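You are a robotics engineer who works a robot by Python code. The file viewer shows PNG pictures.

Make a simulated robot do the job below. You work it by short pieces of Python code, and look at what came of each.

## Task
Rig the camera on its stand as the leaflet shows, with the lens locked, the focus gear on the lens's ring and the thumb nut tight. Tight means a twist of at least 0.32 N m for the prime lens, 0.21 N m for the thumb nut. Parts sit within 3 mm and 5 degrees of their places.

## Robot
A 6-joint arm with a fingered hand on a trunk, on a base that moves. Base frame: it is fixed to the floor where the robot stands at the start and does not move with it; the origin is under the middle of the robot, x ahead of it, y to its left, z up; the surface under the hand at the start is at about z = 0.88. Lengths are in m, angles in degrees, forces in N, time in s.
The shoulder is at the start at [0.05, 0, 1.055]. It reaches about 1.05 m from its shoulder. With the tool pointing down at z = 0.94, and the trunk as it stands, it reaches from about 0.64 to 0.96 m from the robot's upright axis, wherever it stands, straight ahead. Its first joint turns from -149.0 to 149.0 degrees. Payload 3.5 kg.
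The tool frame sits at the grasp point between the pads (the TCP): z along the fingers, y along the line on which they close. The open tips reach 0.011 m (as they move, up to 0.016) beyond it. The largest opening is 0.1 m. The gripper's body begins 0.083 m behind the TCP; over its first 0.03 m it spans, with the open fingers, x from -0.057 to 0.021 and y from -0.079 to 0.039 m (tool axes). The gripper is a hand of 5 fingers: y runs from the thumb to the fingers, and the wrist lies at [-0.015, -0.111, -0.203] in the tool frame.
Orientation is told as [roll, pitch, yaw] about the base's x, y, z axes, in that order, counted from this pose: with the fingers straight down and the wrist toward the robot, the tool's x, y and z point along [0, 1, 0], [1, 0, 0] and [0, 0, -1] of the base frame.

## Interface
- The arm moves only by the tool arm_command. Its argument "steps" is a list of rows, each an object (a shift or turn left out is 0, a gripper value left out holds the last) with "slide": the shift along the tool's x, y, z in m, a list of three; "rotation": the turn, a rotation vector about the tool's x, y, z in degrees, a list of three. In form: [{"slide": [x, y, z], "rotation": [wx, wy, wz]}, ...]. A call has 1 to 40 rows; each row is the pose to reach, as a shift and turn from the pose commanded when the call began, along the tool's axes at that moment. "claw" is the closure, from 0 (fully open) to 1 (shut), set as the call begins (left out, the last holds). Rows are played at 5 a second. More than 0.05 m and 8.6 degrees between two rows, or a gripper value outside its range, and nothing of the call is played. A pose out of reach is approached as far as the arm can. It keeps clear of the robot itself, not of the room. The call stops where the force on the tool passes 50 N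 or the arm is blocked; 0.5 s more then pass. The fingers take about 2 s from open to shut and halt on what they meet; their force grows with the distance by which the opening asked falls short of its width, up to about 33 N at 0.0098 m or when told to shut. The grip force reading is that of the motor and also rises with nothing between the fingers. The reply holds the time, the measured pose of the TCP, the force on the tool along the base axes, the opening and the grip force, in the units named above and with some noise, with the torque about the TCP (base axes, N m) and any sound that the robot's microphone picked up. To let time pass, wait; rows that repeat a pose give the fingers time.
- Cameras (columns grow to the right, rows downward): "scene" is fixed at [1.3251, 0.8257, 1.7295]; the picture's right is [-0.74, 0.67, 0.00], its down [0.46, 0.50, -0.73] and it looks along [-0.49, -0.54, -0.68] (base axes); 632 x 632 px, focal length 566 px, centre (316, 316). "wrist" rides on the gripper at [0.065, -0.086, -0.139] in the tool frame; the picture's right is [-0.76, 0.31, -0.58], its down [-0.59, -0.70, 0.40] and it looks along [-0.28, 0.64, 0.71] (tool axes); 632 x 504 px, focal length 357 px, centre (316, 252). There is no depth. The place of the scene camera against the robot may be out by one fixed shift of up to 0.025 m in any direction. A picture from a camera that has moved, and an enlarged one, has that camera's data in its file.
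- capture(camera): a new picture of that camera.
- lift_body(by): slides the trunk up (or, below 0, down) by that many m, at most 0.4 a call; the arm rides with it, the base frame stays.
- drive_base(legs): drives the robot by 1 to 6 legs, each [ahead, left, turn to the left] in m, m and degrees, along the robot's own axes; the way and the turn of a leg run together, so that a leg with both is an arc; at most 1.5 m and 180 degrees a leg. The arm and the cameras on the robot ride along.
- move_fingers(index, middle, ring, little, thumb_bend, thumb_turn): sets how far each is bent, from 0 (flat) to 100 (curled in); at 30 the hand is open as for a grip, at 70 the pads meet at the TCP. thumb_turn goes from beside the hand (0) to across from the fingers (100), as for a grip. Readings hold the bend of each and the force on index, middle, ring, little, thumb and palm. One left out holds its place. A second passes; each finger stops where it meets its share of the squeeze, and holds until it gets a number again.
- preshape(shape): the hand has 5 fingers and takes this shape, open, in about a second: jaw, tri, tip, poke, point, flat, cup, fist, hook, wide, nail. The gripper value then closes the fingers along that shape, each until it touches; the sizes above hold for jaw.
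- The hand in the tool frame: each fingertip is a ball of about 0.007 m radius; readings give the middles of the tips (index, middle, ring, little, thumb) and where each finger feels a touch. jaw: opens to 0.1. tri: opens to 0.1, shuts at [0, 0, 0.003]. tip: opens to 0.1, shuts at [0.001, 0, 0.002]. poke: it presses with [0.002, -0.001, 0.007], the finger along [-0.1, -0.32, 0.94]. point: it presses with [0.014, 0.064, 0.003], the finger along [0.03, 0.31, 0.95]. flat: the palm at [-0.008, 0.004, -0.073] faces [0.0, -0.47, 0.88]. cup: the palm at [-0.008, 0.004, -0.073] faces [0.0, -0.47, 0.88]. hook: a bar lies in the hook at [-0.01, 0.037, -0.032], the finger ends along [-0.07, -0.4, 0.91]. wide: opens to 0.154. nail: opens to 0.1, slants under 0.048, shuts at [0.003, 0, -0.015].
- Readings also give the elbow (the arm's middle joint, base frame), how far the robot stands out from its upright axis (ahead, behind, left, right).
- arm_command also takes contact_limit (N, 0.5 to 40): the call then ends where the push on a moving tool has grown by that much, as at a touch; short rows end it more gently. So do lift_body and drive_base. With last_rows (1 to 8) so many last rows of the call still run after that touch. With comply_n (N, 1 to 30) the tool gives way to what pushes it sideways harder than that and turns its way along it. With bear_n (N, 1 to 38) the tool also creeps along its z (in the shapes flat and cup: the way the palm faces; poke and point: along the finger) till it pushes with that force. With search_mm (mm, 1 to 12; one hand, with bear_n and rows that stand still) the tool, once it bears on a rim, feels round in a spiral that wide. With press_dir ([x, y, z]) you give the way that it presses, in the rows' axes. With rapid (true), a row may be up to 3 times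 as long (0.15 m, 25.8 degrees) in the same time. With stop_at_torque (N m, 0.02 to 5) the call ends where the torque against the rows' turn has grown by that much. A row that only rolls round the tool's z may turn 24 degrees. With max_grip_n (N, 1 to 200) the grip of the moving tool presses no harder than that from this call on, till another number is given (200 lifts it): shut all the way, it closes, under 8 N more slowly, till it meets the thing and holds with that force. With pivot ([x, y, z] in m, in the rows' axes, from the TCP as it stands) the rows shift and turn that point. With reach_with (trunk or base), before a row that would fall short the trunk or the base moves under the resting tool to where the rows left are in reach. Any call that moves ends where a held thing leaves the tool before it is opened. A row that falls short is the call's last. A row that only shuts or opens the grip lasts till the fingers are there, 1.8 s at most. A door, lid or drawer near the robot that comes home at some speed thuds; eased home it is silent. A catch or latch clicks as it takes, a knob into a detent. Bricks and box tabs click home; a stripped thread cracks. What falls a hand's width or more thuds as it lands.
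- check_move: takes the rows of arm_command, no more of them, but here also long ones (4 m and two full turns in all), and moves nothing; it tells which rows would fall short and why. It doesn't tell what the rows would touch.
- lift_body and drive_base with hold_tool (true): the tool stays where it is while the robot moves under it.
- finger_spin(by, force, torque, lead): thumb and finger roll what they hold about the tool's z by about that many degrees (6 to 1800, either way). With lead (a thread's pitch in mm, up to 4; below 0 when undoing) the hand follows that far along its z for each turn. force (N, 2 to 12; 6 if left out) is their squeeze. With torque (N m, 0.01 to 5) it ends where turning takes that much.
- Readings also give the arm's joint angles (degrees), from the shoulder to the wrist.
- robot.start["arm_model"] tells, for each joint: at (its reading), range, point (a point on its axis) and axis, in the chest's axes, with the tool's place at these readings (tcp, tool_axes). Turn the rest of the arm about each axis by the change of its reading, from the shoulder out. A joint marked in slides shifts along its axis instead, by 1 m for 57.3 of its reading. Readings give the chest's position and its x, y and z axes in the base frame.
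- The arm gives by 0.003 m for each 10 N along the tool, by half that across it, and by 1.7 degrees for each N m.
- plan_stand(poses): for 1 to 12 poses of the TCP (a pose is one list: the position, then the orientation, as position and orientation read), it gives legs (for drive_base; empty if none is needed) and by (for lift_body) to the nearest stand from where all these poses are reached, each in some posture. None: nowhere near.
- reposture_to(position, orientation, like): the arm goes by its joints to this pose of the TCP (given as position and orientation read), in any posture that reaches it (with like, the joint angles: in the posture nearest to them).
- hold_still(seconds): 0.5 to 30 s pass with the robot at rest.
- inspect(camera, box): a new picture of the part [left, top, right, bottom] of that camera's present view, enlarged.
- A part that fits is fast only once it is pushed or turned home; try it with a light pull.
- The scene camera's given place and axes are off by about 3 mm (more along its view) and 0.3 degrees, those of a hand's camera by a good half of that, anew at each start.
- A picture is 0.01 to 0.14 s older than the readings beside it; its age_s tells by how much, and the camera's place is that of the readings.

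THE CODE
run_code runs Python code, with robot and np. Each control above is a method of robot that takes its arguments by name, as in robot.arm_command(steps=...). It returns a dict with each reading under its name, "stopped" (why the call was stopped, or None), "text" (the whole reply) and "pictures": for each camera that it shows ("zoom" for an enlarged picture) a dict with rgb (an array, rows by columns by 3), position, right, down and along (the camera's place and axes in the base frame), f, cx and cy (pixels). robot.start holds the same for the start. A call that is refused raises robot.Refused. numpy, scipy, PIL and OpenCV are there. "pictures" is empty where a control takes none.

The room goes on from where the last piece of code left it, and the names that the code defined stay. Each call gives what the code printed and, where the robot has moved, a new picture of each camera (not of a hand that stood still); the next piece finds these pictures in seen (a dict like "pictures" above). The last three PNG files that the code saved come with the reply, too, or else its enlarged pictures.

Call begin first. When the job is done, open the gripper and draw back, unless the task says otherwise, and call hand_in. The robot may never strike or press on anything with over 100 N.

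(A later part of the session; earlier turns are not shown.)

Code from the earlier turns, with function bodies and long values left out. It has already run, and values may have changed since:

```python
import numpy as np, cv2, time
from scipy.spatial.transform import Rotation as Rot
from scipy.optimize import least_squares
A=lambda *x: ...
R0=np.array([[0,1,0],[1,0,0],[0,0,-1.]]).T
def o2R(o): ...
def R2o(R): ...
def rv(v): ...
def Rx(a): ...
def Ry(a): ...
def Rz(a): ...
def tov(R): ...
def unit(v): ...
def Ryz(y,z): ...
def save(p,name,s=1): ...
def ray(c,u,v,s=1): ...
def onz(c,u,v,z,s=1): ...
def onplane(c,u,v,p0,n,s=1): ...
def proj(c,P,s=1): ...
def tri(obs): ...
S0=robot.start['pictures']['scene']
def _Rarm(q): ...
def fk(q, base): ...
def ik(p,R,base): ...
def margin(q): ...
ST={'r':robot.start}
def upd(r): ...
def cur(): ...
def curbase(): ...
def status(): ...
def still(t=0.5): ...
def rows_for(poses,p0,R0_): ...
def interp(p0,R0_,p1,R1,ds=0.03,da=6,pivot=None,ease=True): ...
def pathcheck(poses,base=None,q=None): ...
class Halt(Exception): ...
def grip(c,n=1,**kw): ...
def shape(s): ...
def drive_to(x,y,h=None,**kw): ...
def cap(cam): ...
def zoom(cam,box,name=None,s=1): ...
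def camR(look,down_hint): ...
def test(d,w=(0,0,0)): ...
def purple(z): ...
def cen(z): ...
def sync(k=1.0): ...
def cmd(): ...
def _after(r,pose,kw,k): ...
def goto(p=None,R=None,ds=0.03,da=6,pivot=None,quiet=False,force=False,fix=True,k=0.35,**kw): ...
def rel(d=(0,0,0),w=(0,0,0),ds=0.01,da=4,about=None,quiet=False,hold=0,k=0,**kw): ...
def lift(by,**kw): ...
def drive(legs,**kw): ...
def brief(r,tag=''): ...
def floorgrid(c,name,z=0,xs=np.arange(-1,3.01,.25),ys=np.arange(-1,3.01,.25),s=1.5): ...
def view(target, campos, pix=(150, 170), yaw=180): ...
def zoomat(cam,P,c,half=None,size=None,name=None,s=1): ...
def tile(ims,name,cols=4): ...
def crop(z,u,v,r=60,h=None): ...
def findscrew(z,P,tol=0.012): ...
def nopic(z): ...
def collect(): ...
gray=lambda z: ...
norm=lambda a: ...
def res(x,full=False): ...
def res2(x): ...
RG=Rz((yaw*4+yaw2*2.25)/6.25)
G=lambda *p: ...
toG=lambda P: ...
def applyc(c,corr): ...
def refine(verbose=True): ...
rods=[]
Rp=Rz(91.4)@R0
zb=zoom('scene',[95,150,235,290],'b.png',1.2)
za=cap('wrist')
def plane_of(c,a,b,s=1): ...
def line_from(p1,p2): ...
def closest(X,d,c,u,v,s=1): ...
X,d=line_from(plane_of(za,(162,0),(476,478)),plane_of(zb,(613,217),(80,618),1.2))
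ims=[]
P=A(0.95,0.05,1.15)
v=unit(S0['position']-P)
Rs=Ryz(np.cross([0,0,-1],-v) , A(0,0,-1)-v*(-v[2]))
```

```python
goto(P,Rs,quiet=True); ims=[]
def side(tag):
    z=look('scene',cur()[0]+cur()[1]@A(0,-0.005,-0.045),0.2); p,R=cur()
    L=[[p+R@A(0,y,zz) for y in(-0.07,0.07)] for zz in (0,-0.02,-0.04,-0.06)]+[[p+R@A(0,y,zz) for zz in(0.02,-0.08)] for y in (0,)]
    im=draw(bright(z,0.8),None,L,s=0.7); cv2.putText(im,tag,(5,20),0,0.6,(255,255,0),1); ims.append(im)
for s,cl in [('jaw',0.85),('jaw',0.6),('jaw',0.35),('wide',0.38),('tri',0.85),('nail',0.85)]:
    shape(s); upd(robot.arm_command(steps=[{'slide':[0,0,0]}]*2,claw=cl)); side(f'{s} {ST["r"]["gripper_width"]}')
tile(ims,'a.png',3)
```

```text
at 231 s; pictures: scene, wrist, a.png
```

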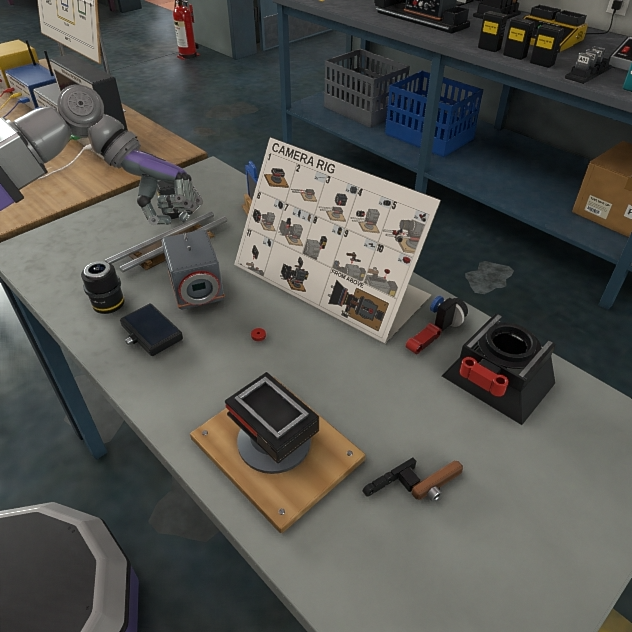

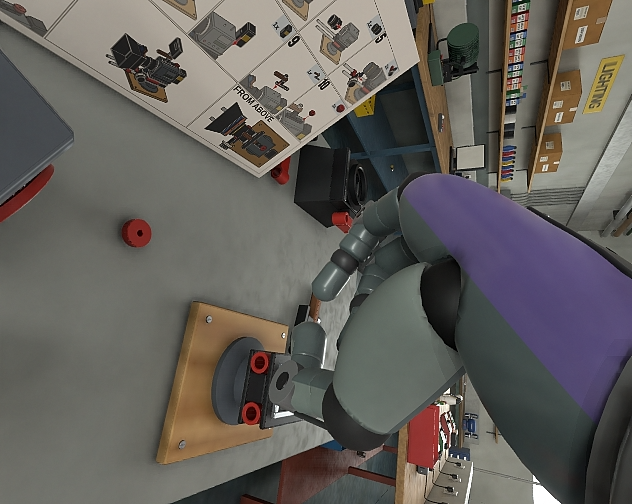

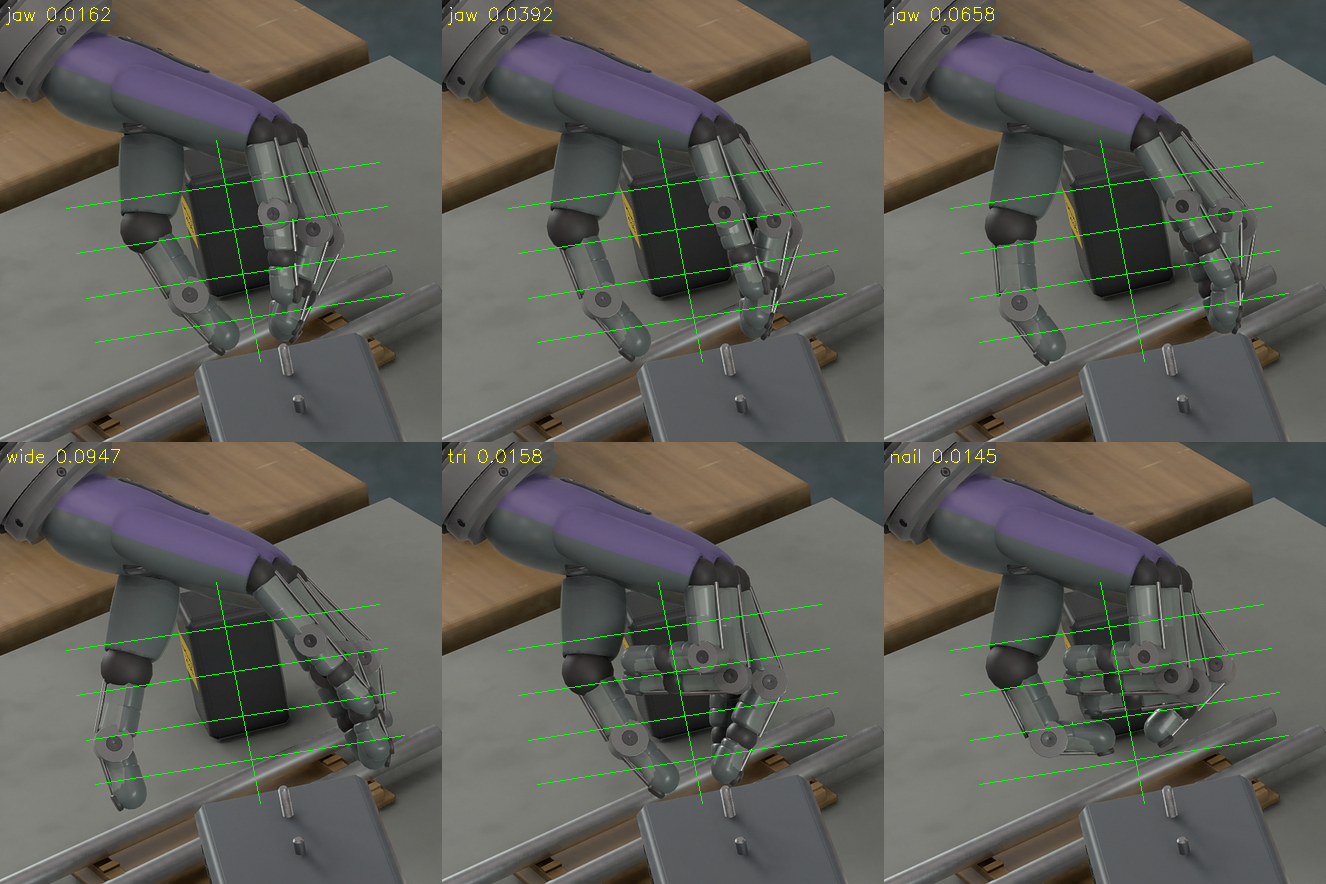

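```python
shape('tri'); grip(0.72)
goto(A(0.92,-0.1,1.15),Rz(140)@R0,quiet=True); goto(A(0.835,-0.2812,1.10),Rp,quiet=True); goto(A(0.835,-0.2812,0.99),Rp)
still(); c=cap('wrist'); zb=zoom('scene',[95,190,235,330])
u=unit(rods[0]-rods[1]); E=[rods[0]+0.013*u,rods[1]+0.013*u]
draw(c,'a.png',[circle(e,u,0.0075) for e in E+rods[2:]],s=1.5); draw(zb,'b.png',[circle(e,u,0.0075) for e in E+rods[2:]],s=1.2)
```

```text
grip t=233.8 p=[0.9495, 0.0493, 1.1517] o=[-33.9, 0.0, 154.2] F=[0.05, -0.2, -0.01] T=[0.02, 0.03, -0.02] w=0.0263 g=0.1 
  ff [0.0, 0.0, 0.0, 0.1, 0.1, 0.1]
goto t=240.2 p=[0.8358, -0.2822, 0.9898] o=[0.2, 0.0, 91.6] F=[1.0, 0.3, 0.5] T=[0.0, -0.05, 0.0] w=0.0264 g=0.0
at 241 s; pictures: scene, wrist, a.png, b.png
```

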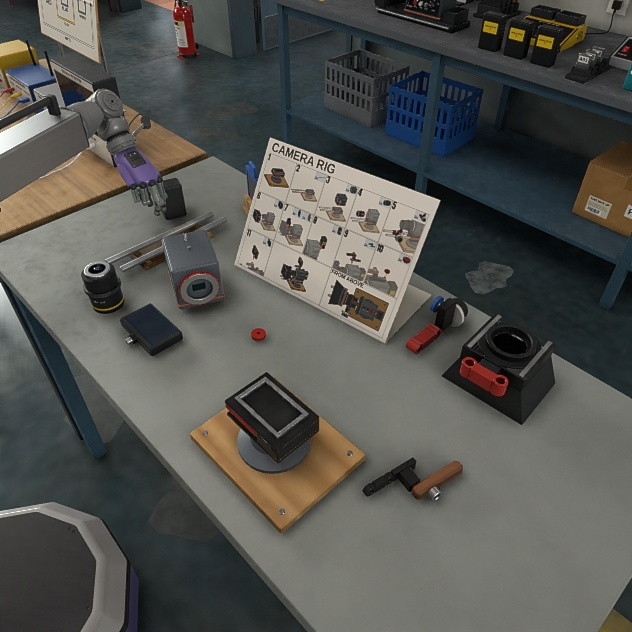

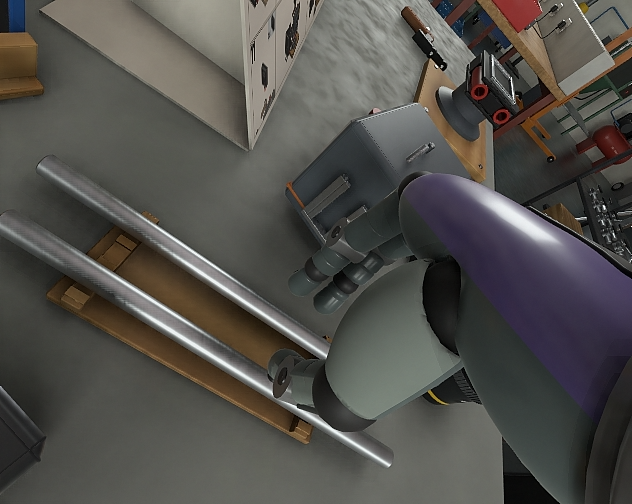

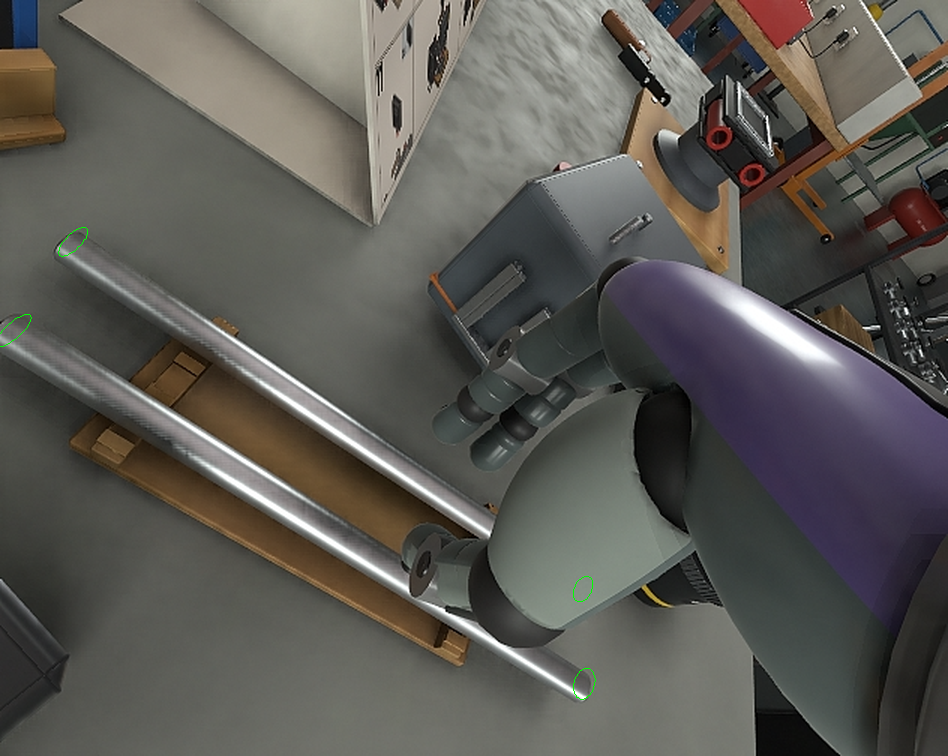

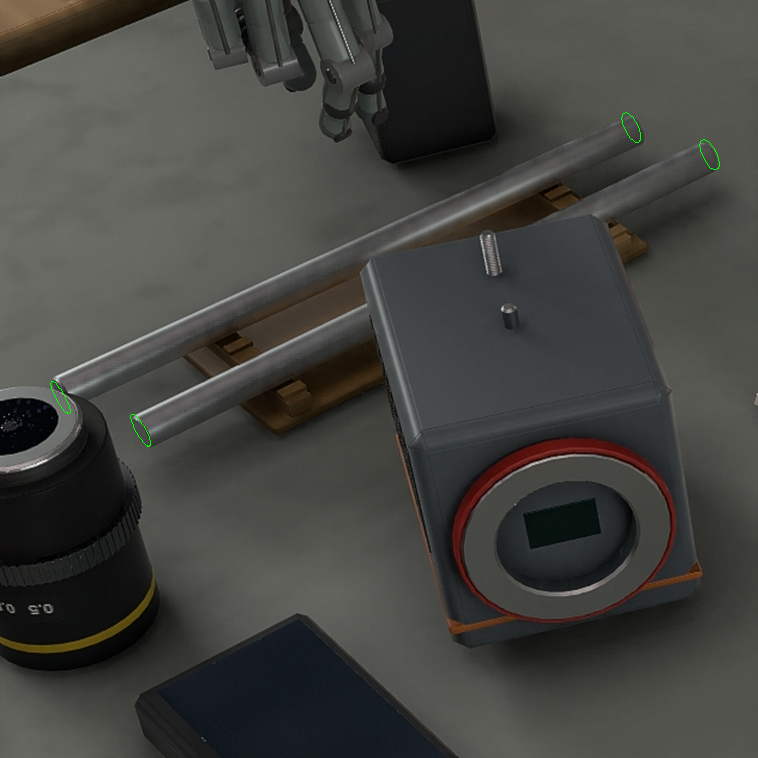

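```python
goto(A(0.835,-0.2822,0.93),Rp,quiet=True); goto(A(0.835,-0.2822,0.9042),Rp,ds=0.01,contact_limit=4)
def fing(r=None):
    r=r or ST['r']; print('  tips',(np.array(r['fingertips'])*1000).round(1).tolist())
r=grip(0.93,n=5,max_grip_n=4); fing()
r=grip(0.93,n=5,max_grip_n=8); fing()
```

```text
goto t=243.2 p=[0.8356, -0.2828, 0.9041] o=[-0.3, 0.2, 91.6] F=[1.0, -1.1, -0.4] T=[0.0, 0.04, -0.01] w=0.0264 g=0.1 
grip t=245.1 p=[0.8356, -0.2829, 0.9043] o=[-0.3, 0.2, 91.6] F=[0.05, 0.06, 0.12] T=[0.0, -0.01, 0.0] w=0.011 g=4.5 touch: [[0.0099, 0.0057, 0.0024], [-0.0086, 0.0063, 0.0033], -, -, [0.0002, -0.0091, 0.003]]
  ff [2.0, 2.2, 0.0, 0.0, 4.3, 0.0]
  tips [[8.7, 10.7, 4.0], [-7.7, 10.6, 4.1], [-22.6, -19.4, -50.1], [-32.2, -16.7, -58.5], [-0.8, -14.7, 2.8]]
grip t=246.2 p=[0.8355, -0.2828, 0.9042] o=[-0.3, 0.2, 91.6] F=[0.1, -0.17, 0.04] T=[-0.06, -0.04, 0.01] w=0.0091 g=8.0 touch: [[0.0091, 0.0062, 0.003], [-0.0086, 0.0051, 0.0039], -, -, [0.0004, -0.0079, 0.0035]]
  ff [4.5, 3.7, 0.1, 0.0, 8.1, 0.0]
  tips [[8.7, 10.7, 4.0], [-9.4, 10.5, 4.3], [-22.8, -18.5, -55.3], [-32.6, -17.7, -62.4], [-0.2, -14.3, 3.1]]
at 246 s; pictures: scene, wrist
```

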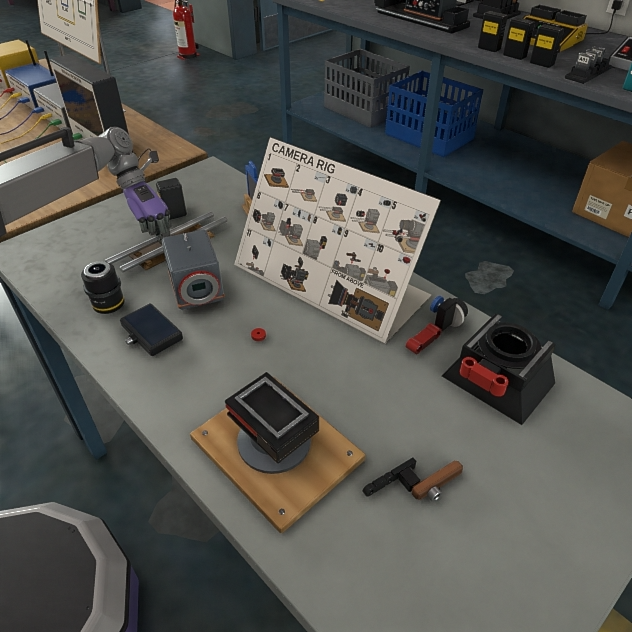

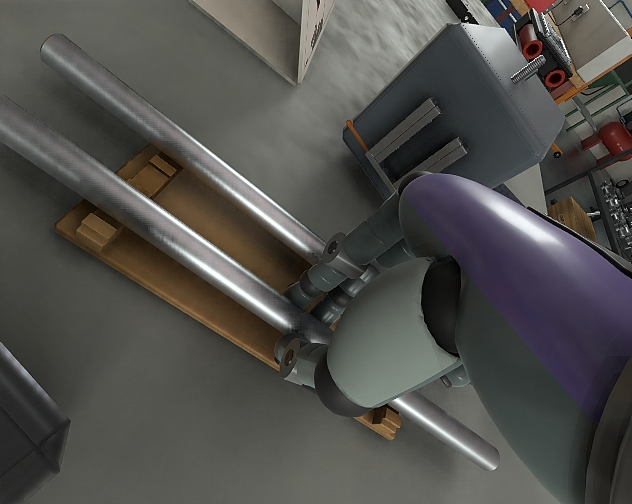

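```python
r=grip(0.96,n=5,max_grip_n=14); fing()
rel((0,0,0.006),ds=0.003); c0=zoom('wrist',[400,380,552,502])
for i in range(2): brief(still(2.0))
c1=zoom('wrist',[400,380,552,502]); tile([c0['rgb'][::2,::2],c1['rgb'][::2,::2]],'a.png',2)
```

```text
grip t=247.4 p=[0.8355, -0.2828, 0.9041] o=[-0.3, 0.2, 91.6] F=[-0.25, 0.13, 0.1] T=[-0.02, -0.01, 0.01] w=0.0081 g=13.8 touch: [[0.009, 0.006, 0.0029], [-0.0088, 0.0062, 0.0038], -, -, [0.0004, -0.009, 0.0025]]
  ff [8.3, 5.7, 0.0, 0.1, 13.9, 0.1]
  tips [[8.7, 10.7, 4.0], [-9.4, 10.5, 4.3], [-22.8, -18.5, -55.3], [-32.6, -17.7, -62.4], [-0.2, -14.3, 3.1]]
rel t=248.1 p=[0.8359, -0.2834, 0.9095] o=[-0.3, 0.2, 91.6] F=[-0.9, -0.5, 0.2] T=[-0.02, -0.02, -0.01] w=0.0081 g=13.8 touch: [[0.0087, 0.0063, 0.0031], [-0.0087, 0.0059, 0.0034], -, -, [-0.0001, -0.0092, 0.0029]]
 t=250.1 p=[0.8356, -0.2836, 0.9098] o=[-0.3, 0.2, 91.6] F=[0.02, 0.11, -0.78] T=[0.01, -0.01, -0.04] w=0.0086 g=14.2 touch: [[0.0081, 0.0054, 0.0027], [-0.0101, 0.0054, 0.0046], -, -, [-0.0011, -0.0087, 0.0034]]
 t=252.1 p=[0.8356, -0.2836, 0.9098] o=[-0.3, 0.2, 91.6] F=[0.06, -0.07, -0.79] T=[0.0, 0.0, 0.01] w=0.0086 g=13.7 touch: [[0.0071, 0.0055, 0.0029], [-0.01, 0.0069, 0.0043], -, -, [-0.0003, -0.0094, 0.0029]]
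at 252 s; pictures: scene, wrist, a.png
```

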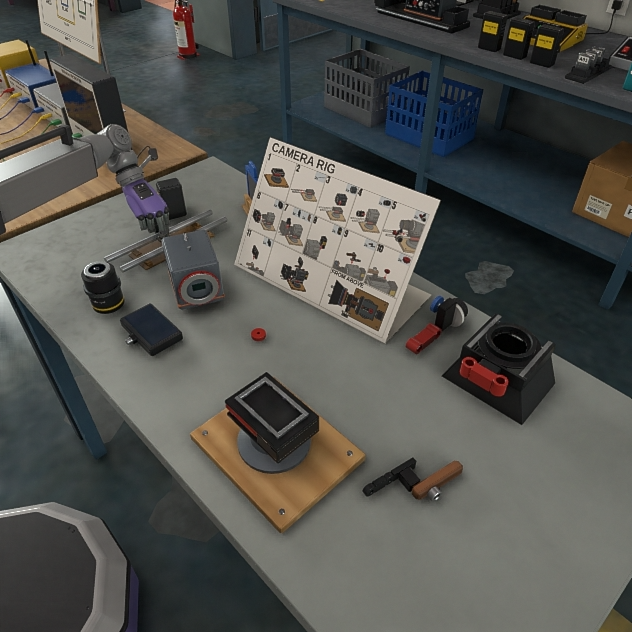

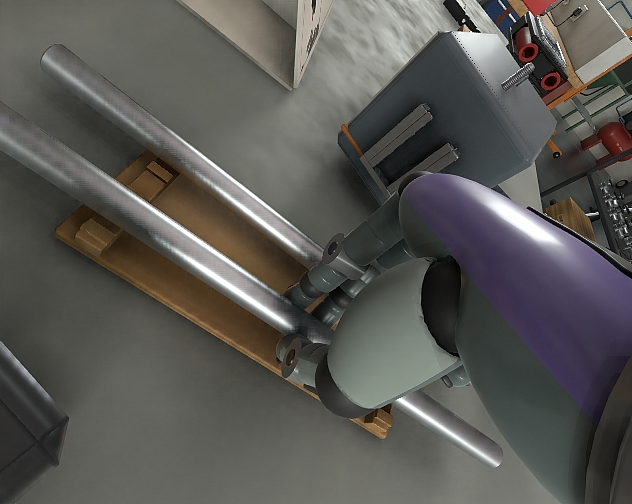

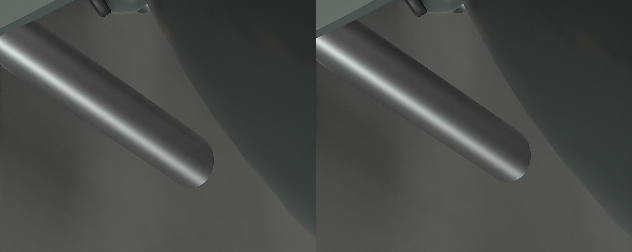

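```python
goto(A(0.8355,-0.283,1.09),Rp,ds=0.02); c2=zoom('wrist',[400,380,552,502])
goto(A(0.88,-0.22,1.09),Rz(181.6)@R0,ds=0.02,da=4); c3=zoom('wrist',[400,380,552,502])
drive_to(1.72,0.12); c4=zoom('wrist',[400,380,552,502])
tile([c['rgb'][::2,::2] for c in (c1,c2,c3,c4)],'a.png',4)
```

```text
goto t=254.6 p=[0.8348, -0.2828, 1.0904] o=[0.2, -0.1, 91.0] F=[0.1, 0.3, -1.0] T=[0.02, 0.01, -0.03] w=0.0086 g=13.9 touch: [[0.0084, 0.0062, 0.0029], [-0.0099, 0.0065, 0.0036], -, -, [-0.0006, -0.0091, 0.003]]
goto t=260.3 p=[0.8796, -0.2204, 1.0887] o=[0.1, -0.5, -178.4] F=[0.3, -1.5, 0.1] T=[0.0, -0.02, 0.01] w=0.0086 g=13.7 touch: [[0.0082, 0.0069, 0.0023], [-0.0103, 0.0056, 0.0038], -, -, [-0.0006, -0.009, 0.0027]]
drive t=262.3 p=[1.0487, -0.0036, 1.0899] o=[0.0, -0.1, -178.3] F=[0.4, -0.1, -1.5] T=[0.02, -0.02, -0.01] w=0.008 g=13.8 touch: [[0.0089, 0.007, 0.003], [-0.0094, 0.0063, 0.0034], -, -, [0.0007, -0.0087, 0.0032]]
  base [  1.719    0.1203 179.2      1.2038]
at 262 s; pictures: scene, wrist, a.png
```

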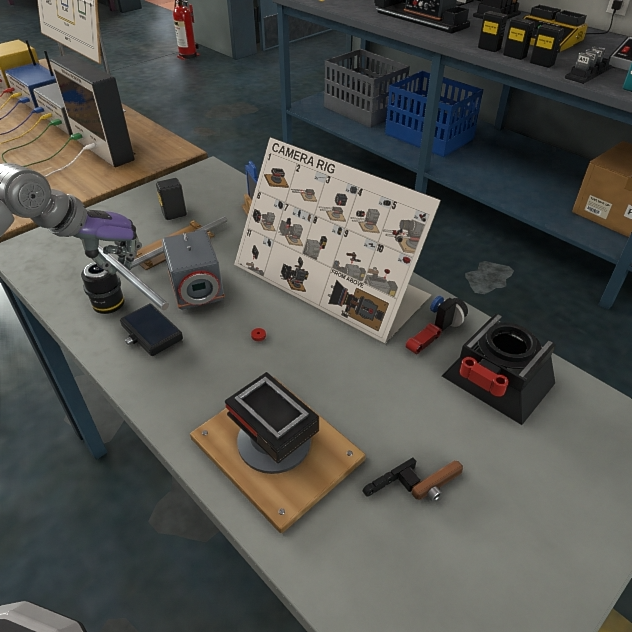

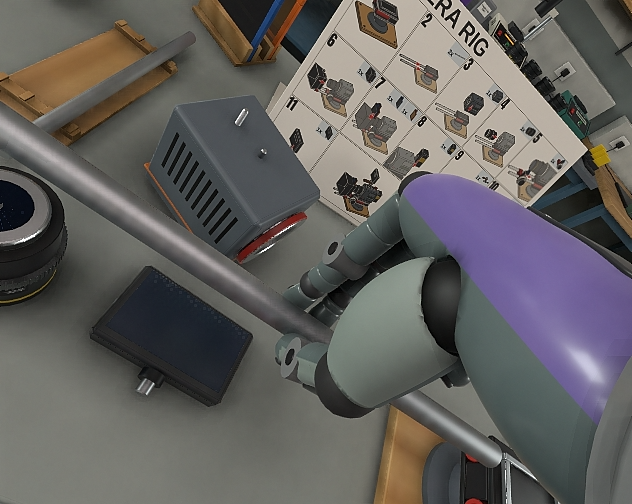

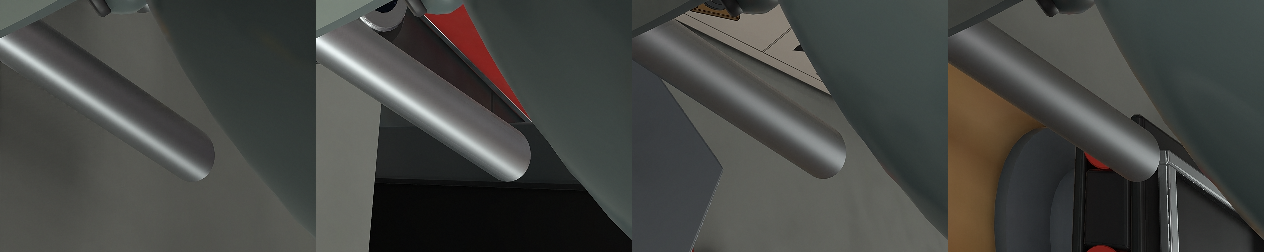

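```python
lib=r'''
from scipy.ndimage import map_coordinates, gaussian_filter1d
def cylsil(a,b,r,C,N=20):
    a=A(a); b=A(b); u=unit(b-a); v=C-a; v=v-u*(v@u); d=np.linalg.norm(v); v/=d; w=np.cross(u,v); cs=r/d; sn=np.sqrt(1-cs*cs)
    t=np.linspace(0,1,N)[:,None]; return [a+(b-a)*t+r*(cs*v+s*sn*w) for s in(1,-1)]
def arc(c0,n,r,toward,half=90,N=16):
    n=unit(n); a=A(toward); a=unit(a-n*(a@n)); b=np.cross(n,a); t=np.radians(np.linspace(-half,half,N))
    return A(c0)+r*(np.outer(np.cos(t),a)+np.outer(np.sin(t),b))
def seg(a,b,N=12,m=0.05): t=np.linspace(m,1-m,N)[:,None]; return A(a)+(A(b)-A(a))*t
def efit(model,x0,cams,sched=(0.004,0.002,0.001,0.0006),prior=None,thr=2.0,verbose=True,gam=0.6):
    x=A(x0).copy(); x0=x.copy(); IM=[cv2.GaussianBlur((255*(c['rgb']/255.)**gam).astype(np.float32),(0,0),0.8) for c in cams]
    for rng in sched:
        data=[]
        for c,im in zip(cams,IM):
            Ls=model(x,c)
            if not len(Ls): data.append(None); continue
            P=np.vstack(Ls); U=[proj(c,L) for L in Ls]; Tn=np.vstack([np.gradient(u,axis=0) for u in U]); U=np.vstack(U)
            Tn/=np.linalg.norm(Tn,axis=1)[:,None]+1e-9; Nn=np.c_[-Tn[:,1],Tn[:,0]]
            sc=c['f']/((P-c['position'])@c['along']); tg=U.copy(); W=np.zeros(len(U)); H,Wd=im.shape[:2]
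            for i in range(len(U)):
                k=max(3,int(rng*sc[i])); s=np.arange(-k-2,k+3)
                pts=U[i]-0.5+s[:,None,None]*Nn[i]+np.arange(-2,3)[None,:,None]*Tn[i]
                if pts[...,0].min()<0 or pts[...,1].min()<0 or pts[...,0].max()>Wd-1 or pts[...,1].max()>H-1: continue
                prof=np.stack([map_coordinates(im[...,ch],[pts[...,1],pts[...,0]],order=1).mean(1) for ch in range(3)],1)
                g=np.linalg.norm(np.gradient(prof,axis=0),axis=1)/1.7
                pk=[j for j in range(2,len(s)-2) if g[j]>=g[j-1] and g[j]>g[j+1] and g[j]>thr]
                if not pk: continue
                j=max(pk,key=lambda j:min(g[j],4*thr)**0.7*np.exp(-0.5*(s[j]/(0.7*k))**2))
                dx=0.5*(g[j-1]-g[j+1])/(g[j-1]-2*g[j]+g[j+1]-1e-9); tg[i]=U[i]+(s[j]+dx)*Nn[i]; W[i]=1
            data.append((tg,Nn,W/sc))
        def f(x):
            out=[]
            for c,d in zip(cams,data):
                if d is None: continue
                U=proj(c,np.vstack(model(x,c))); out.append(((U-d[0])*d[1]).sum(1)*d[2]/0.0002)
            if prior is not None: out.append((x-x0)/A(prior))
            return np.concatenate(out)
        s=least_squares(f,x,loss='cauchy',f_scale=max(1,rng/0.001),x_scale=(A(prior) if prior is not None else 0.001)); x=s.x
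    if verbose:
        n=sum(len(d[2]) for d in data if d is not None); w=np.concatenate([d[2] for d in data if d is not None])>0; e=np.abs(s.fun[:n][w])*0.2
        print(f'efit: {w.sum()}/{n} pts, inliers {(e<0.3).sum()}, median {np.median(e):.2f} mm')
    return x
def showfit(model,x,cams,name='a.png',s=0.8,cols=2,g=0.75,pts=()):
    tile([draw(bright(c,g),None,model(x,c),pts,s=s) for c in cams],name,cols)
def poseof(x,p0,R0_): return A(p0)+x[:3],Rot.from_rotvec(x[3:6]).as_matrix()@R0_
'''
open('lib5.py','w').write(lib); exec(lib)
Ri=RG@Rz(180)@R0; AY=RG[:,1]; AXX=RG[:,0]; ZH=0.9675
goto(G(-0.03,-0.245,1.05),Ri,ds=0.02,quiet=True); goto(G(-0.03,-0.245,ZH+0.0035),Ri,ds=0.02); still()
def rodmodel(x,c):
    m=x[:3]; u=RG@unit([x[3],1,x[4]]); C=c['position']; L=[]
    if c['cam']=='wrist':
        L+=cylsil(m+0.075*u,m+0.148*u,0.0075,C,14)+cylsil(m-0.13*u,m-0.02*u,0.0075,C,20)+[arc(m+0.1497*u,u,0.0073,C-m,70,10)]
    else:
        L+=cylsil(m+0.05*u,m+0.148*u,0.0075,C,20)+cylsil(m-0.148*u,m-0.08*u,0.0075,C,14)+[arc(m+0.15*u,u,0.007,m-C,70,10)]
    return L
def rodcams():
    p,R=cur(); co=refine()
    return [applyc(zoom('wrist',[380,340,580,500]),co),applyc(zoom('wrist',[0,80,330,343]),co),look('scene',p+0.11*AY,0.16),look('scene',p-0.09*AY,0.2)]
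cams=rodcams(); p,R=cur(); x0=np.r_[p+R@A(0,-0.0015,0.0035),0,0]
xr=efit(rodmodel,x0,cams,sched=(0.006,0.003,0.0015,0.0008),prior=[.003,.005,.003,.05,.05]); print(toG(xr[:3]),np.degrees(xr[3:]),R.T@(xr[:3]-p))
showfit(rodmodel,xr,cams)
```

```text
goto t=266.6 p=[0.9796, 0.123, 0.9701] o=[0.0, -0.2, -178.3] F=[0.6, -0.5, -1.2] T=[0.0, -0.01, 0.02] w=0.0077 g=12.0 touch: [[0.0091, 0.0065, 0.0032], [-0.0081, 0.0058, 0.004], -, -, [-0.0006, -0.0096, 0.0029]]
efit: 113/312 pts, inliers 74, median 0.10 mm
[-0.0276 -0.2439  0.9678] [-2.0029 -0.486 ] [ 0.0003 -0.0026  0.0024]
at 267 s; pictures: scene, wrist, a.png
```

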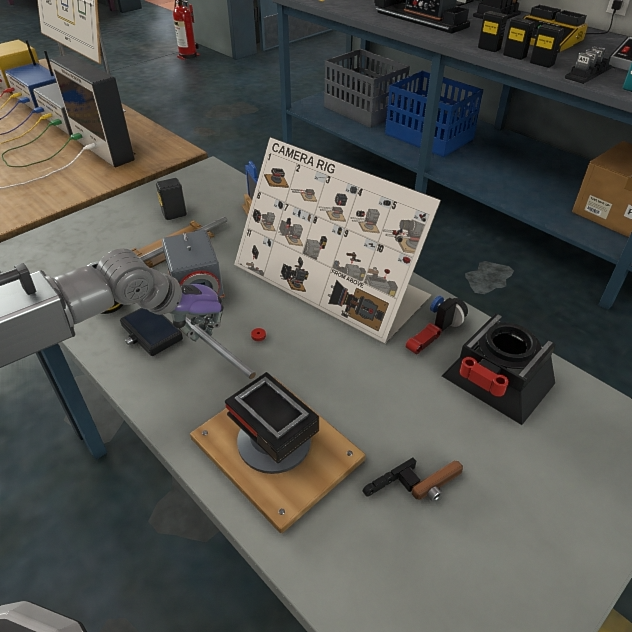

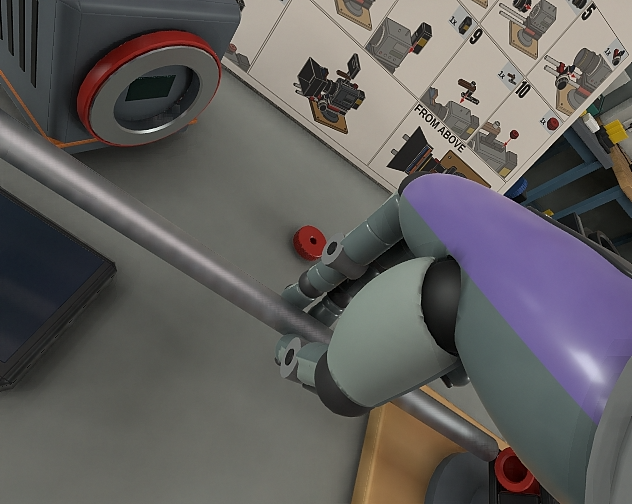

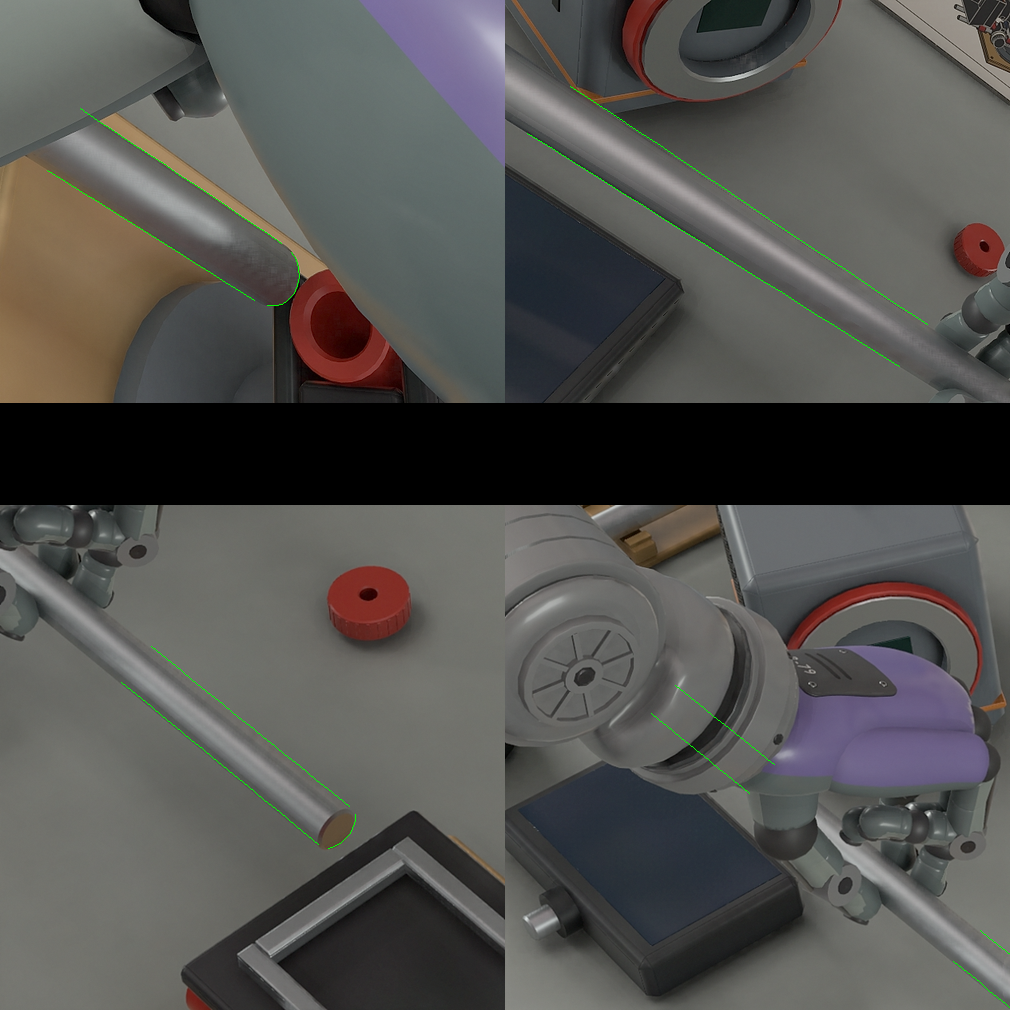

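```python
def align_rod(xr,sx,gap):
    u=RG@unit([xr[3],1,xr[4]]); tip=xr[:3]+0.15*u; w=np.degrees(np.cross(u,AY))
    rel(G(sx*0.03,-0.07-gap,ZH)-tip,w,about=tip,ds=0.005,da=1); still()
    return np.r_[G(sx*0.03,-0.07-gap-0.15,ZH),0,0]
def rodmodel(x,c):
    m=x[:3]; u=RG@unit([x[3],1,x[4]]); C=c['position']; L=[]
    if c['cam']=='wrist':
        L+=cylsil(m+0.085*u,m+0.148*u,0.0075,C,14)+cylsil(m-0.13*u,m-0.02*u,0.0075,C,20)+[arc(m+0.1497*u,u,0.0073,C-m,70,10)]
    else:
        L+=cylsil(m+0.02*u,m+0.148*u,0.0075,C,24)+[arc(m+0.15*u,u,0.007,m-C,70,10)]
    return L
def rodcams():
    p,R=cur(); 
    return [zoom('wrist',[400,370,564,501]),zoom('wrist',[0,80,330,343]),look('scene',p+0.095*AY,0.16)]
def measure_rod(x0,sx):
    cams=rodcams(); t=cur()[0]
    # first tie the wrist view to the hole's ring
    ring=lambda x,c:[arc(G(sx*0.03,-0.07,ZH)+x[0]*c['right']+x[1]*c['down'],AY,r,A(0.3,0,-1),75,20) for r in (0.013,0.010)]
    xo=efit(ring,[0,0],cams[:1],sched=(0.002,0.001,0.0006),prior=[.002,.002]); print('ring offset mm',xo*1000)
    dp=-(xo[0]*cams[0]['right']+xo[1]*cams[0]['down']); cams=[applyc(c,(t,np.eye(3),dp)) for c in cams]
    xr=efit(rodmodel,x0,cams,sched=(0.003,0.0015,0.0008),prior=[.003,.005,.003,.05,.05],thr=1.2)
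    u=RG@unit([xr[3],1,xr[4]]); print('tip',toG(xr[:3]+0.15*u),'dir',np.degrees(xr[3:]),'in tool',cur()[1].T@(xr[:3]-t))
    showfit(lambda x,c:rodmodel(x,c)+ring([0,0],c),xr,[cams[0],cams[2]]); return xr
x0=align_rod(xr,-1,0.008); xr=measure_rod(x0,-1)
```

```text
rel t=268.4 p=[0.9777, 0.1382, 0.97] o=[-0.6, 0.1, 179.7] F=[0.1, -0.1, -2.0] T=[-0.02, -0.02, -0.02] w=0.0086 g=14.2 touch: [[0.0086, 0.0073, 0.0033], [-0.008, 0.0072, 0.0038], -, -, [0.0002, -0.0073, 0.0022]]
efit: 15/40 pts, inliers 14, median 0.04 mm
ring offset mm [ 0.0184 -0.35  ]
efit: 117/214 pts, inliers 99, median 0.15 mm
tip [-0.0285 -0.0755  0.9663] dir [1.0441 0.3487] in tool [-0.0029 -0.0003  0.0047]
at 269 s; pictures: scene, wrist, a.png
```

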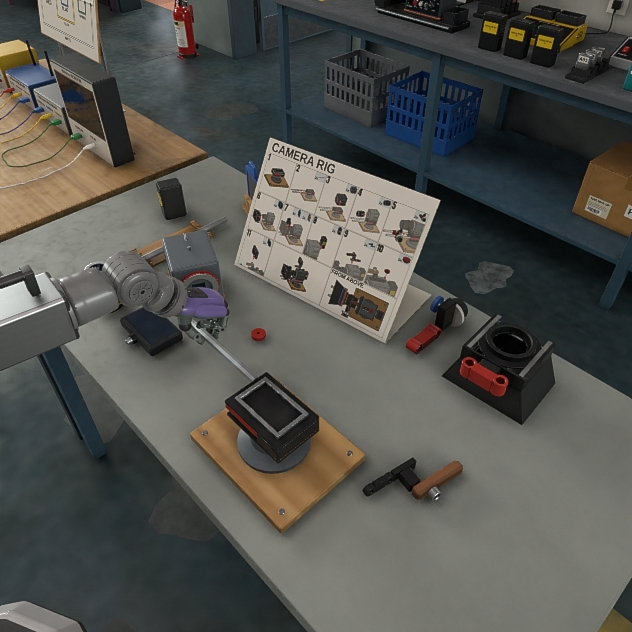

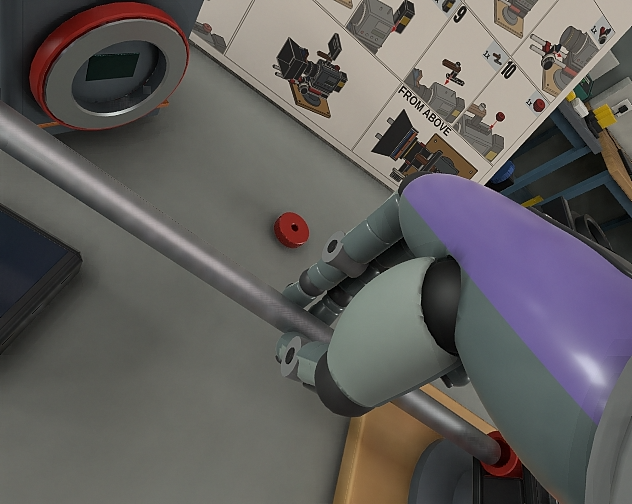

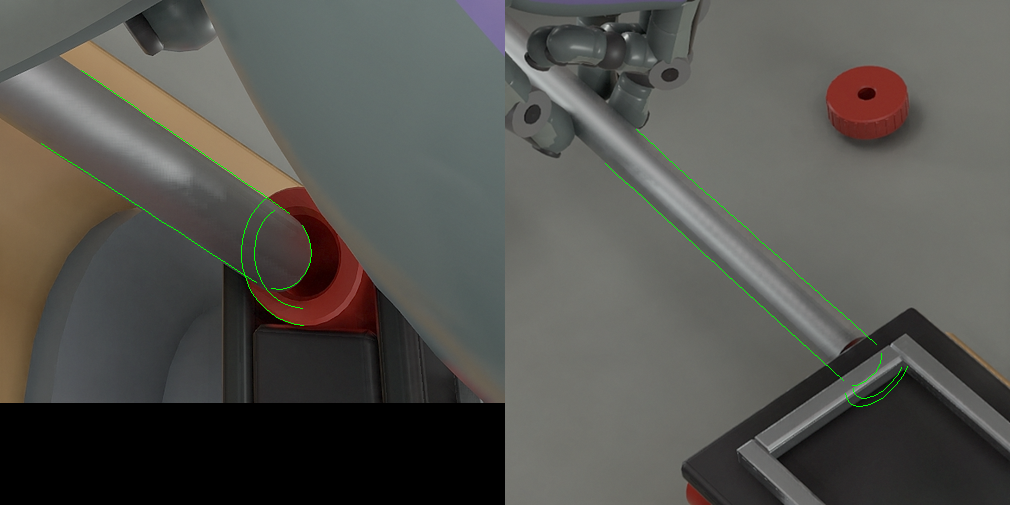

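```python
def measure_rod(sx,xg=0.0003,show=True):
    cams=rodcams(); t,R=cur()
    ring=lambda x,c:[arc(G(sx*0.03,-0.07,ZH)+x[0]*c['right']+x[1]*c['down'],AY,r,A(0.8,0,0.5),55,20) for r in (0.013,0.010)]
    xo=efit(ring,[0,0],cams[:1],sched=(0.002,0.001,0.0006),prior=[.002,.002]); print('ring offset mm',xo*1000)
    dp=-(xo[0]*cams[0]['right']+xo[1]*cams[0]['down']); cams=[applyc(c,(t,np.eye(3),dp)) for c in cams]
    m0=t+dp+R@A(xg,-0.001,0.003)
    def model(x,c):
        L=rodmodel(x,c)
        if c['cam']=='scene': return [l[:17] for l in L[:2]]
        return L
    xr=efit(model,np.r_[m0,0,0],cams,sched=(0.003,0.0015,0.0008),prior=[.001,.0001,.0003,.05,.05],thr=1.2)
    u=RG@unit([xr[3],1,xr[4]]); print('tip',toG(xr[:3]+0.15*u),'dir',np.degrees(xr[3:]),'in tool',R.T@(xr[:3]-t-dp))
    if show: showfit(lambda x,c:rodmodel(x,c)+ring([0,0],c),xr,[cams[0],cams[2]])
    return xr
xr=measure_rod(-1)
```

```text
efit: 21/40 pts, inliers 19, median 0.03 mm
ring offset mm [ 0.1901 -0.2903]
efit: 99/190 pts, inliers 67, median 0.06 mm
tip [-0.0273 -0.0786  0.9681] dir [1.2994 0.6895] in tool [ 0.0003 -0.0008  0.0036]
at 269 s; pictures: a.png
```

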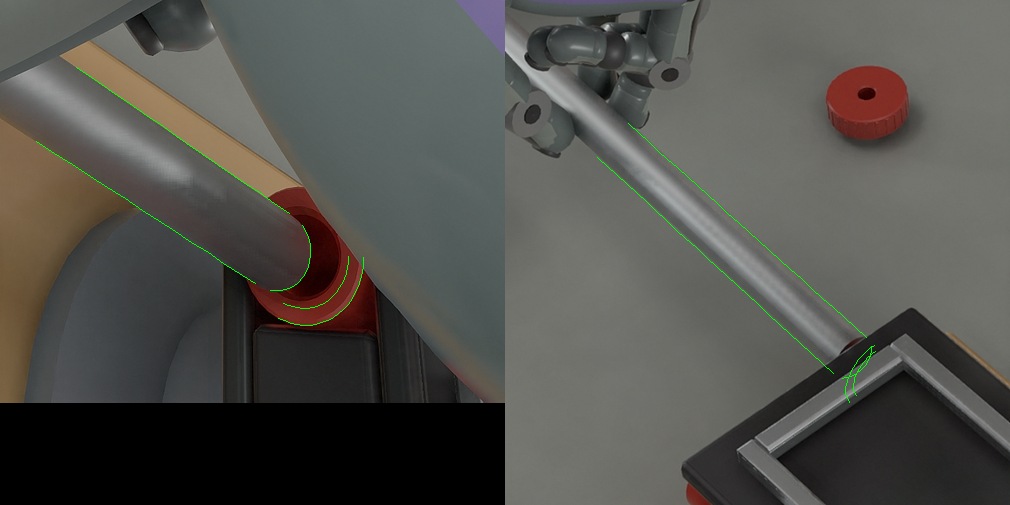

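```python
for i in range(3):
    align_rod(xr,-1,0.005); xr=measure_rod(-1); u=RG@unit([xr[3],1,xr[4]]); tip=toG(xr[:3]+0.15*u)
    err=np.hypot(tip[0]+0.03,tip[2]-ZH)
    if err<0.001: break
if err<0.001:
    rel(AY*0.02,ds=0.002,contact_limit=4); brief(still())
    zoom('wrist',[400,370,564,501],'b.png')
```

```text
rel t=269.8 p=[0.9778, 0.1428, 0.9728] o=[0.1, 0.2, -179.3] F=[0.1, -0.7, -0.8] T=[0.0, -0.01, 0.01] w=0.0086 g=13.9 touch: [[0.0092, 0.0074, 0.0031], [-0.0081, 0.0066, 0.0046], -, -, [0.0004, -0.0077, 0.0035]]
efit: 30/40 pts, inliers 22, median 0.17 mm
ring offset mm [ 0.1371 -1.0785]
efit: 79/190 pts, inliers 50, median 0.20 mm
tip [-0.029  -0.0734  0.9691] dir [-0.0912  0.2407] in tool [ 0.0003 -0.002   0.0036]
rel t=270.9 p=[0.9759, 0.1413, 0.9707] o=[0.1, 0.2, -179.4] F=[-0.1, 0.3, -0.1] T=[-0.04, 0.01, 0.0] w=0.0076 g=12.3 touch: [[0.0092, 0.0061, 0.0028], [-0.0081, 0.0057, 0.0036], -, -, [0.0002, -0.0087, 0.0028]]
efit: 20/40 pts, inliers 20, median 0.02 mm
ring offset mm [ 0.5023 -0.2501]
efit: 56/190 pts, inliers 29, median 0.27 mm
tip [-0.0328 -0.0757  0.968 ] dir [-0.4515  0.289 ] in tool [ 0.0003 -0.0013  0.0031]
rel t=272.2 p=[0.9786, 0.1425, 0.9713] o=[0.6, 0.3, -179.7] F=[-0.6, 0.3, -0.4] T=[0.01, -0.01, 0.01] w=0.0081 g=12.6 touch: [[0.0092, 0.0056, 0.0032], [-0.0083, 0.006, 0.0044], -, -, [-0.0004, -0.0093, 0.0021]]
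efit: 30/40 pts, inliers 21, median 0.21 mm
ring offset mm [-0.7832 -0.1633]
efit: 101/190 pts, inliers 71, median 0.06 mm
tip [-0.0272 -0.0737  0.9665] dir [ 0.7529 -0.5349] in tool [ 0.0003 -0.0018  0.0036]
at 273 s; pictures: scene, wrist, a.png
```

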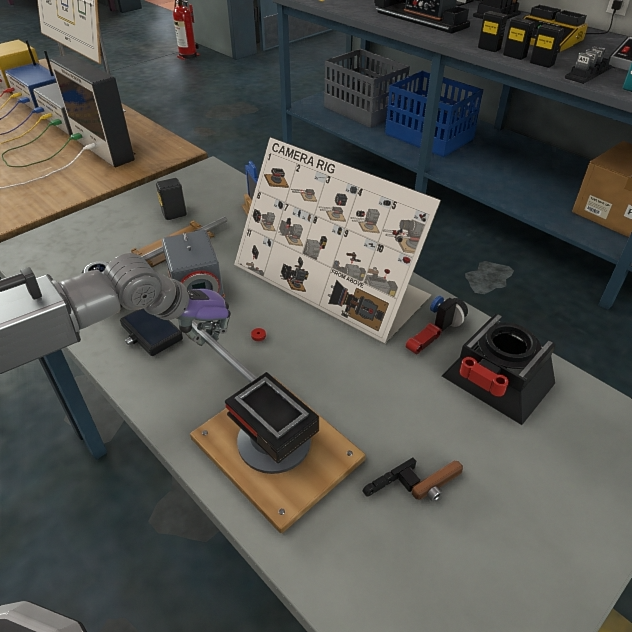

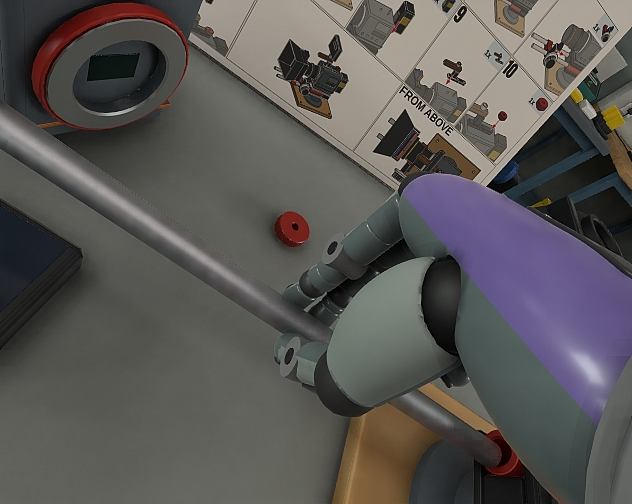

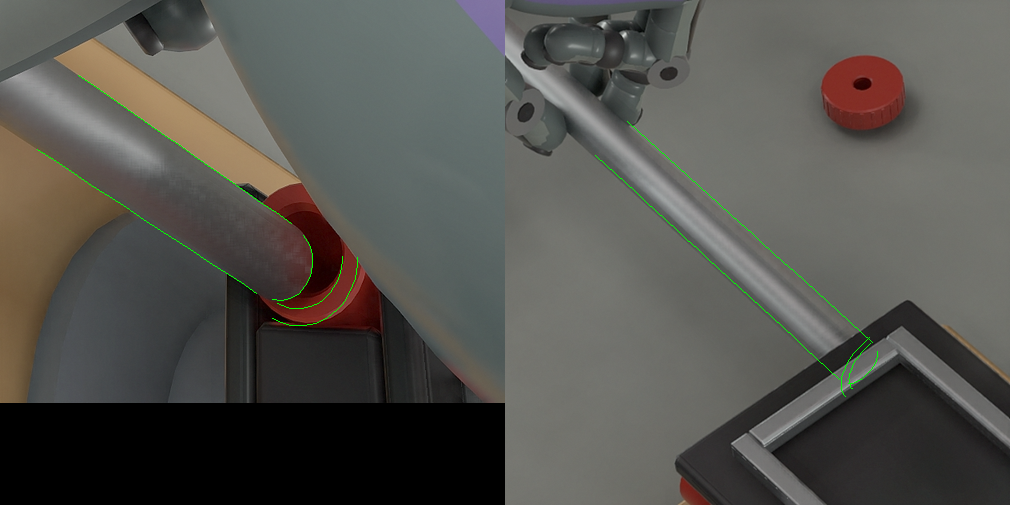

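```python
rel(RG@A(-0.0018,0,0.0006),quiet=True)
r=rel(AY*0.02,ds=0.002,contact_limit=4); brief(still())
z=zoom('wrist',[400,370,564,501],'b.png',0.8); print(toG(cur()[0]))
```

```text
rel t=274.7 p=[0.9761, 0.1463, 0.9715] o=[0.5, 0.2, -179.6] F=[-0.3, -1.9, 0.4] T=[-0.03, 0.0, 0.03] w=0.0081 g=12.3 touch: [[0.0082, 0.0063, 0.003], [-0.0081, 0.0067, 0.0041], -, -, [0.001, -0.0091, 0.0028]] | stopped in row 5: the force on the tool changed by as much as was asked; the commanded pose now lies on the row's line, as far along as the tool got
 t=275.2 p=[0.9761, 0.1463, 0.9715] o=[0.5, 0.2, -179.6] F=[0.01, -2.02, -0.58] T=[-0.03, -0.02, 0.01] w=0.0081 g=12.3 touch: [[0.009, 0.0062, 0.0031], [-0.0089, 0.006, 0.0039], -, -, [0.0008, -0.009, 0.0028]]
[-0.033  -0.2202  0.9715]
at 275 s; pictures: scene, wrist, b.png
```

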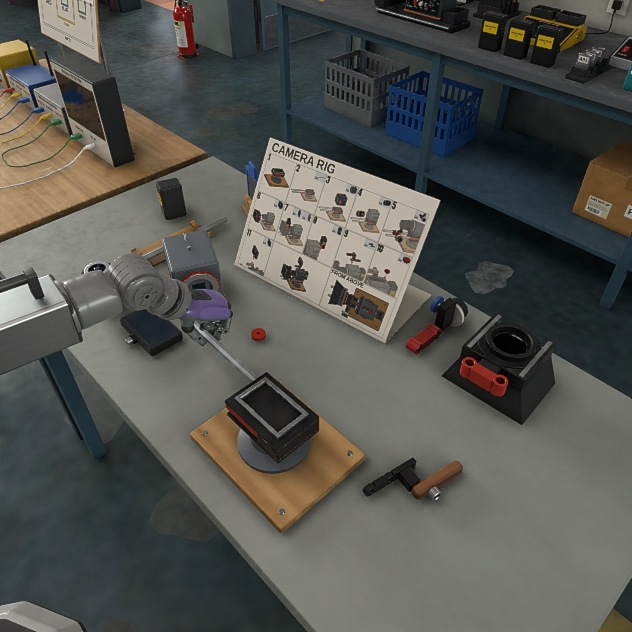

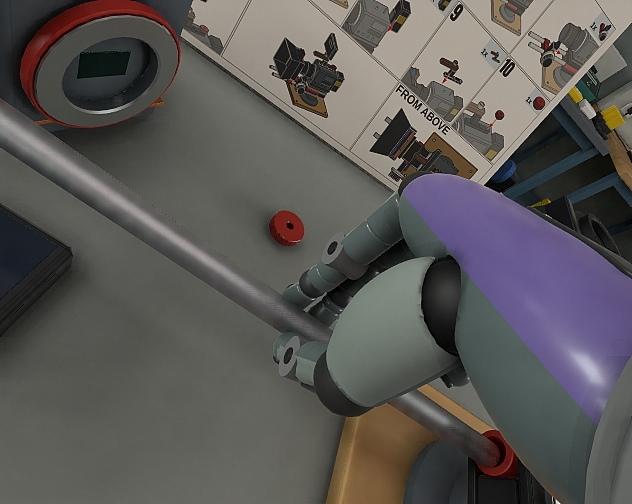

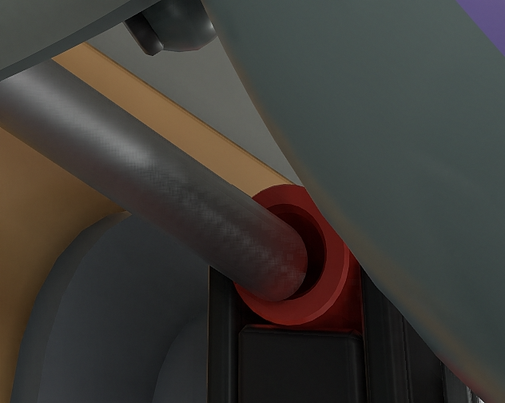

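```python
def tipoff(sx,yt=-0.070,name='a.png',x0=(0,0)):
    c=zoom('wrist',[440,400,545,484]); t=cur()[0]
    ring=lambda x,c:[arc(G(sx*0.03,-0.07,ZH)+x[0]*c['right']+x[1]*c['down'],AY,0.013,A(0.7,0,0.7),80,30)]
    xo=efit(ring,[0,0],[c],sched=(0.002,0.001,0.0006),prior=[.002,.002],thr=1.2)
    c=applyc(c,(t,np.eye(3),-(xo[0]*c['right']+xo[1]*c['down'])))
    def m(x,c):
        tp=G(sx*0.03+x[0],yt,ZH+x[1]); g=t+cur()[1]@A(0,-0.0015,0.003); u=unit(tp-g)
        return [arc(tp-0.0003*u,u,0.0073,c['position']-g,80,20)]+cylsil(tp-0.03*u,tp-0.002*u,0.0075,c['position'],10)
    x=efit(m,x0,[c],sched=(0.003,0.0015,0.0008),prior=[.004,.004],thr=1.2); print('tip offset mm (x,z)',x*1000)
    draw(bright(c,0.7),name,m(x,c)+ring([0,0],c)); return x
xo=tipoff(-1,x0=(0,-0.002))
```

```text
efit: 25/30 pts, inliers 24, median 0.03 mm
efit: 39/40 pts, inliers 37, median 0.09 mm
tip offset mm (x,z) [ 1.7138 -2.6825]
at 275 s; pictures: a.png
```

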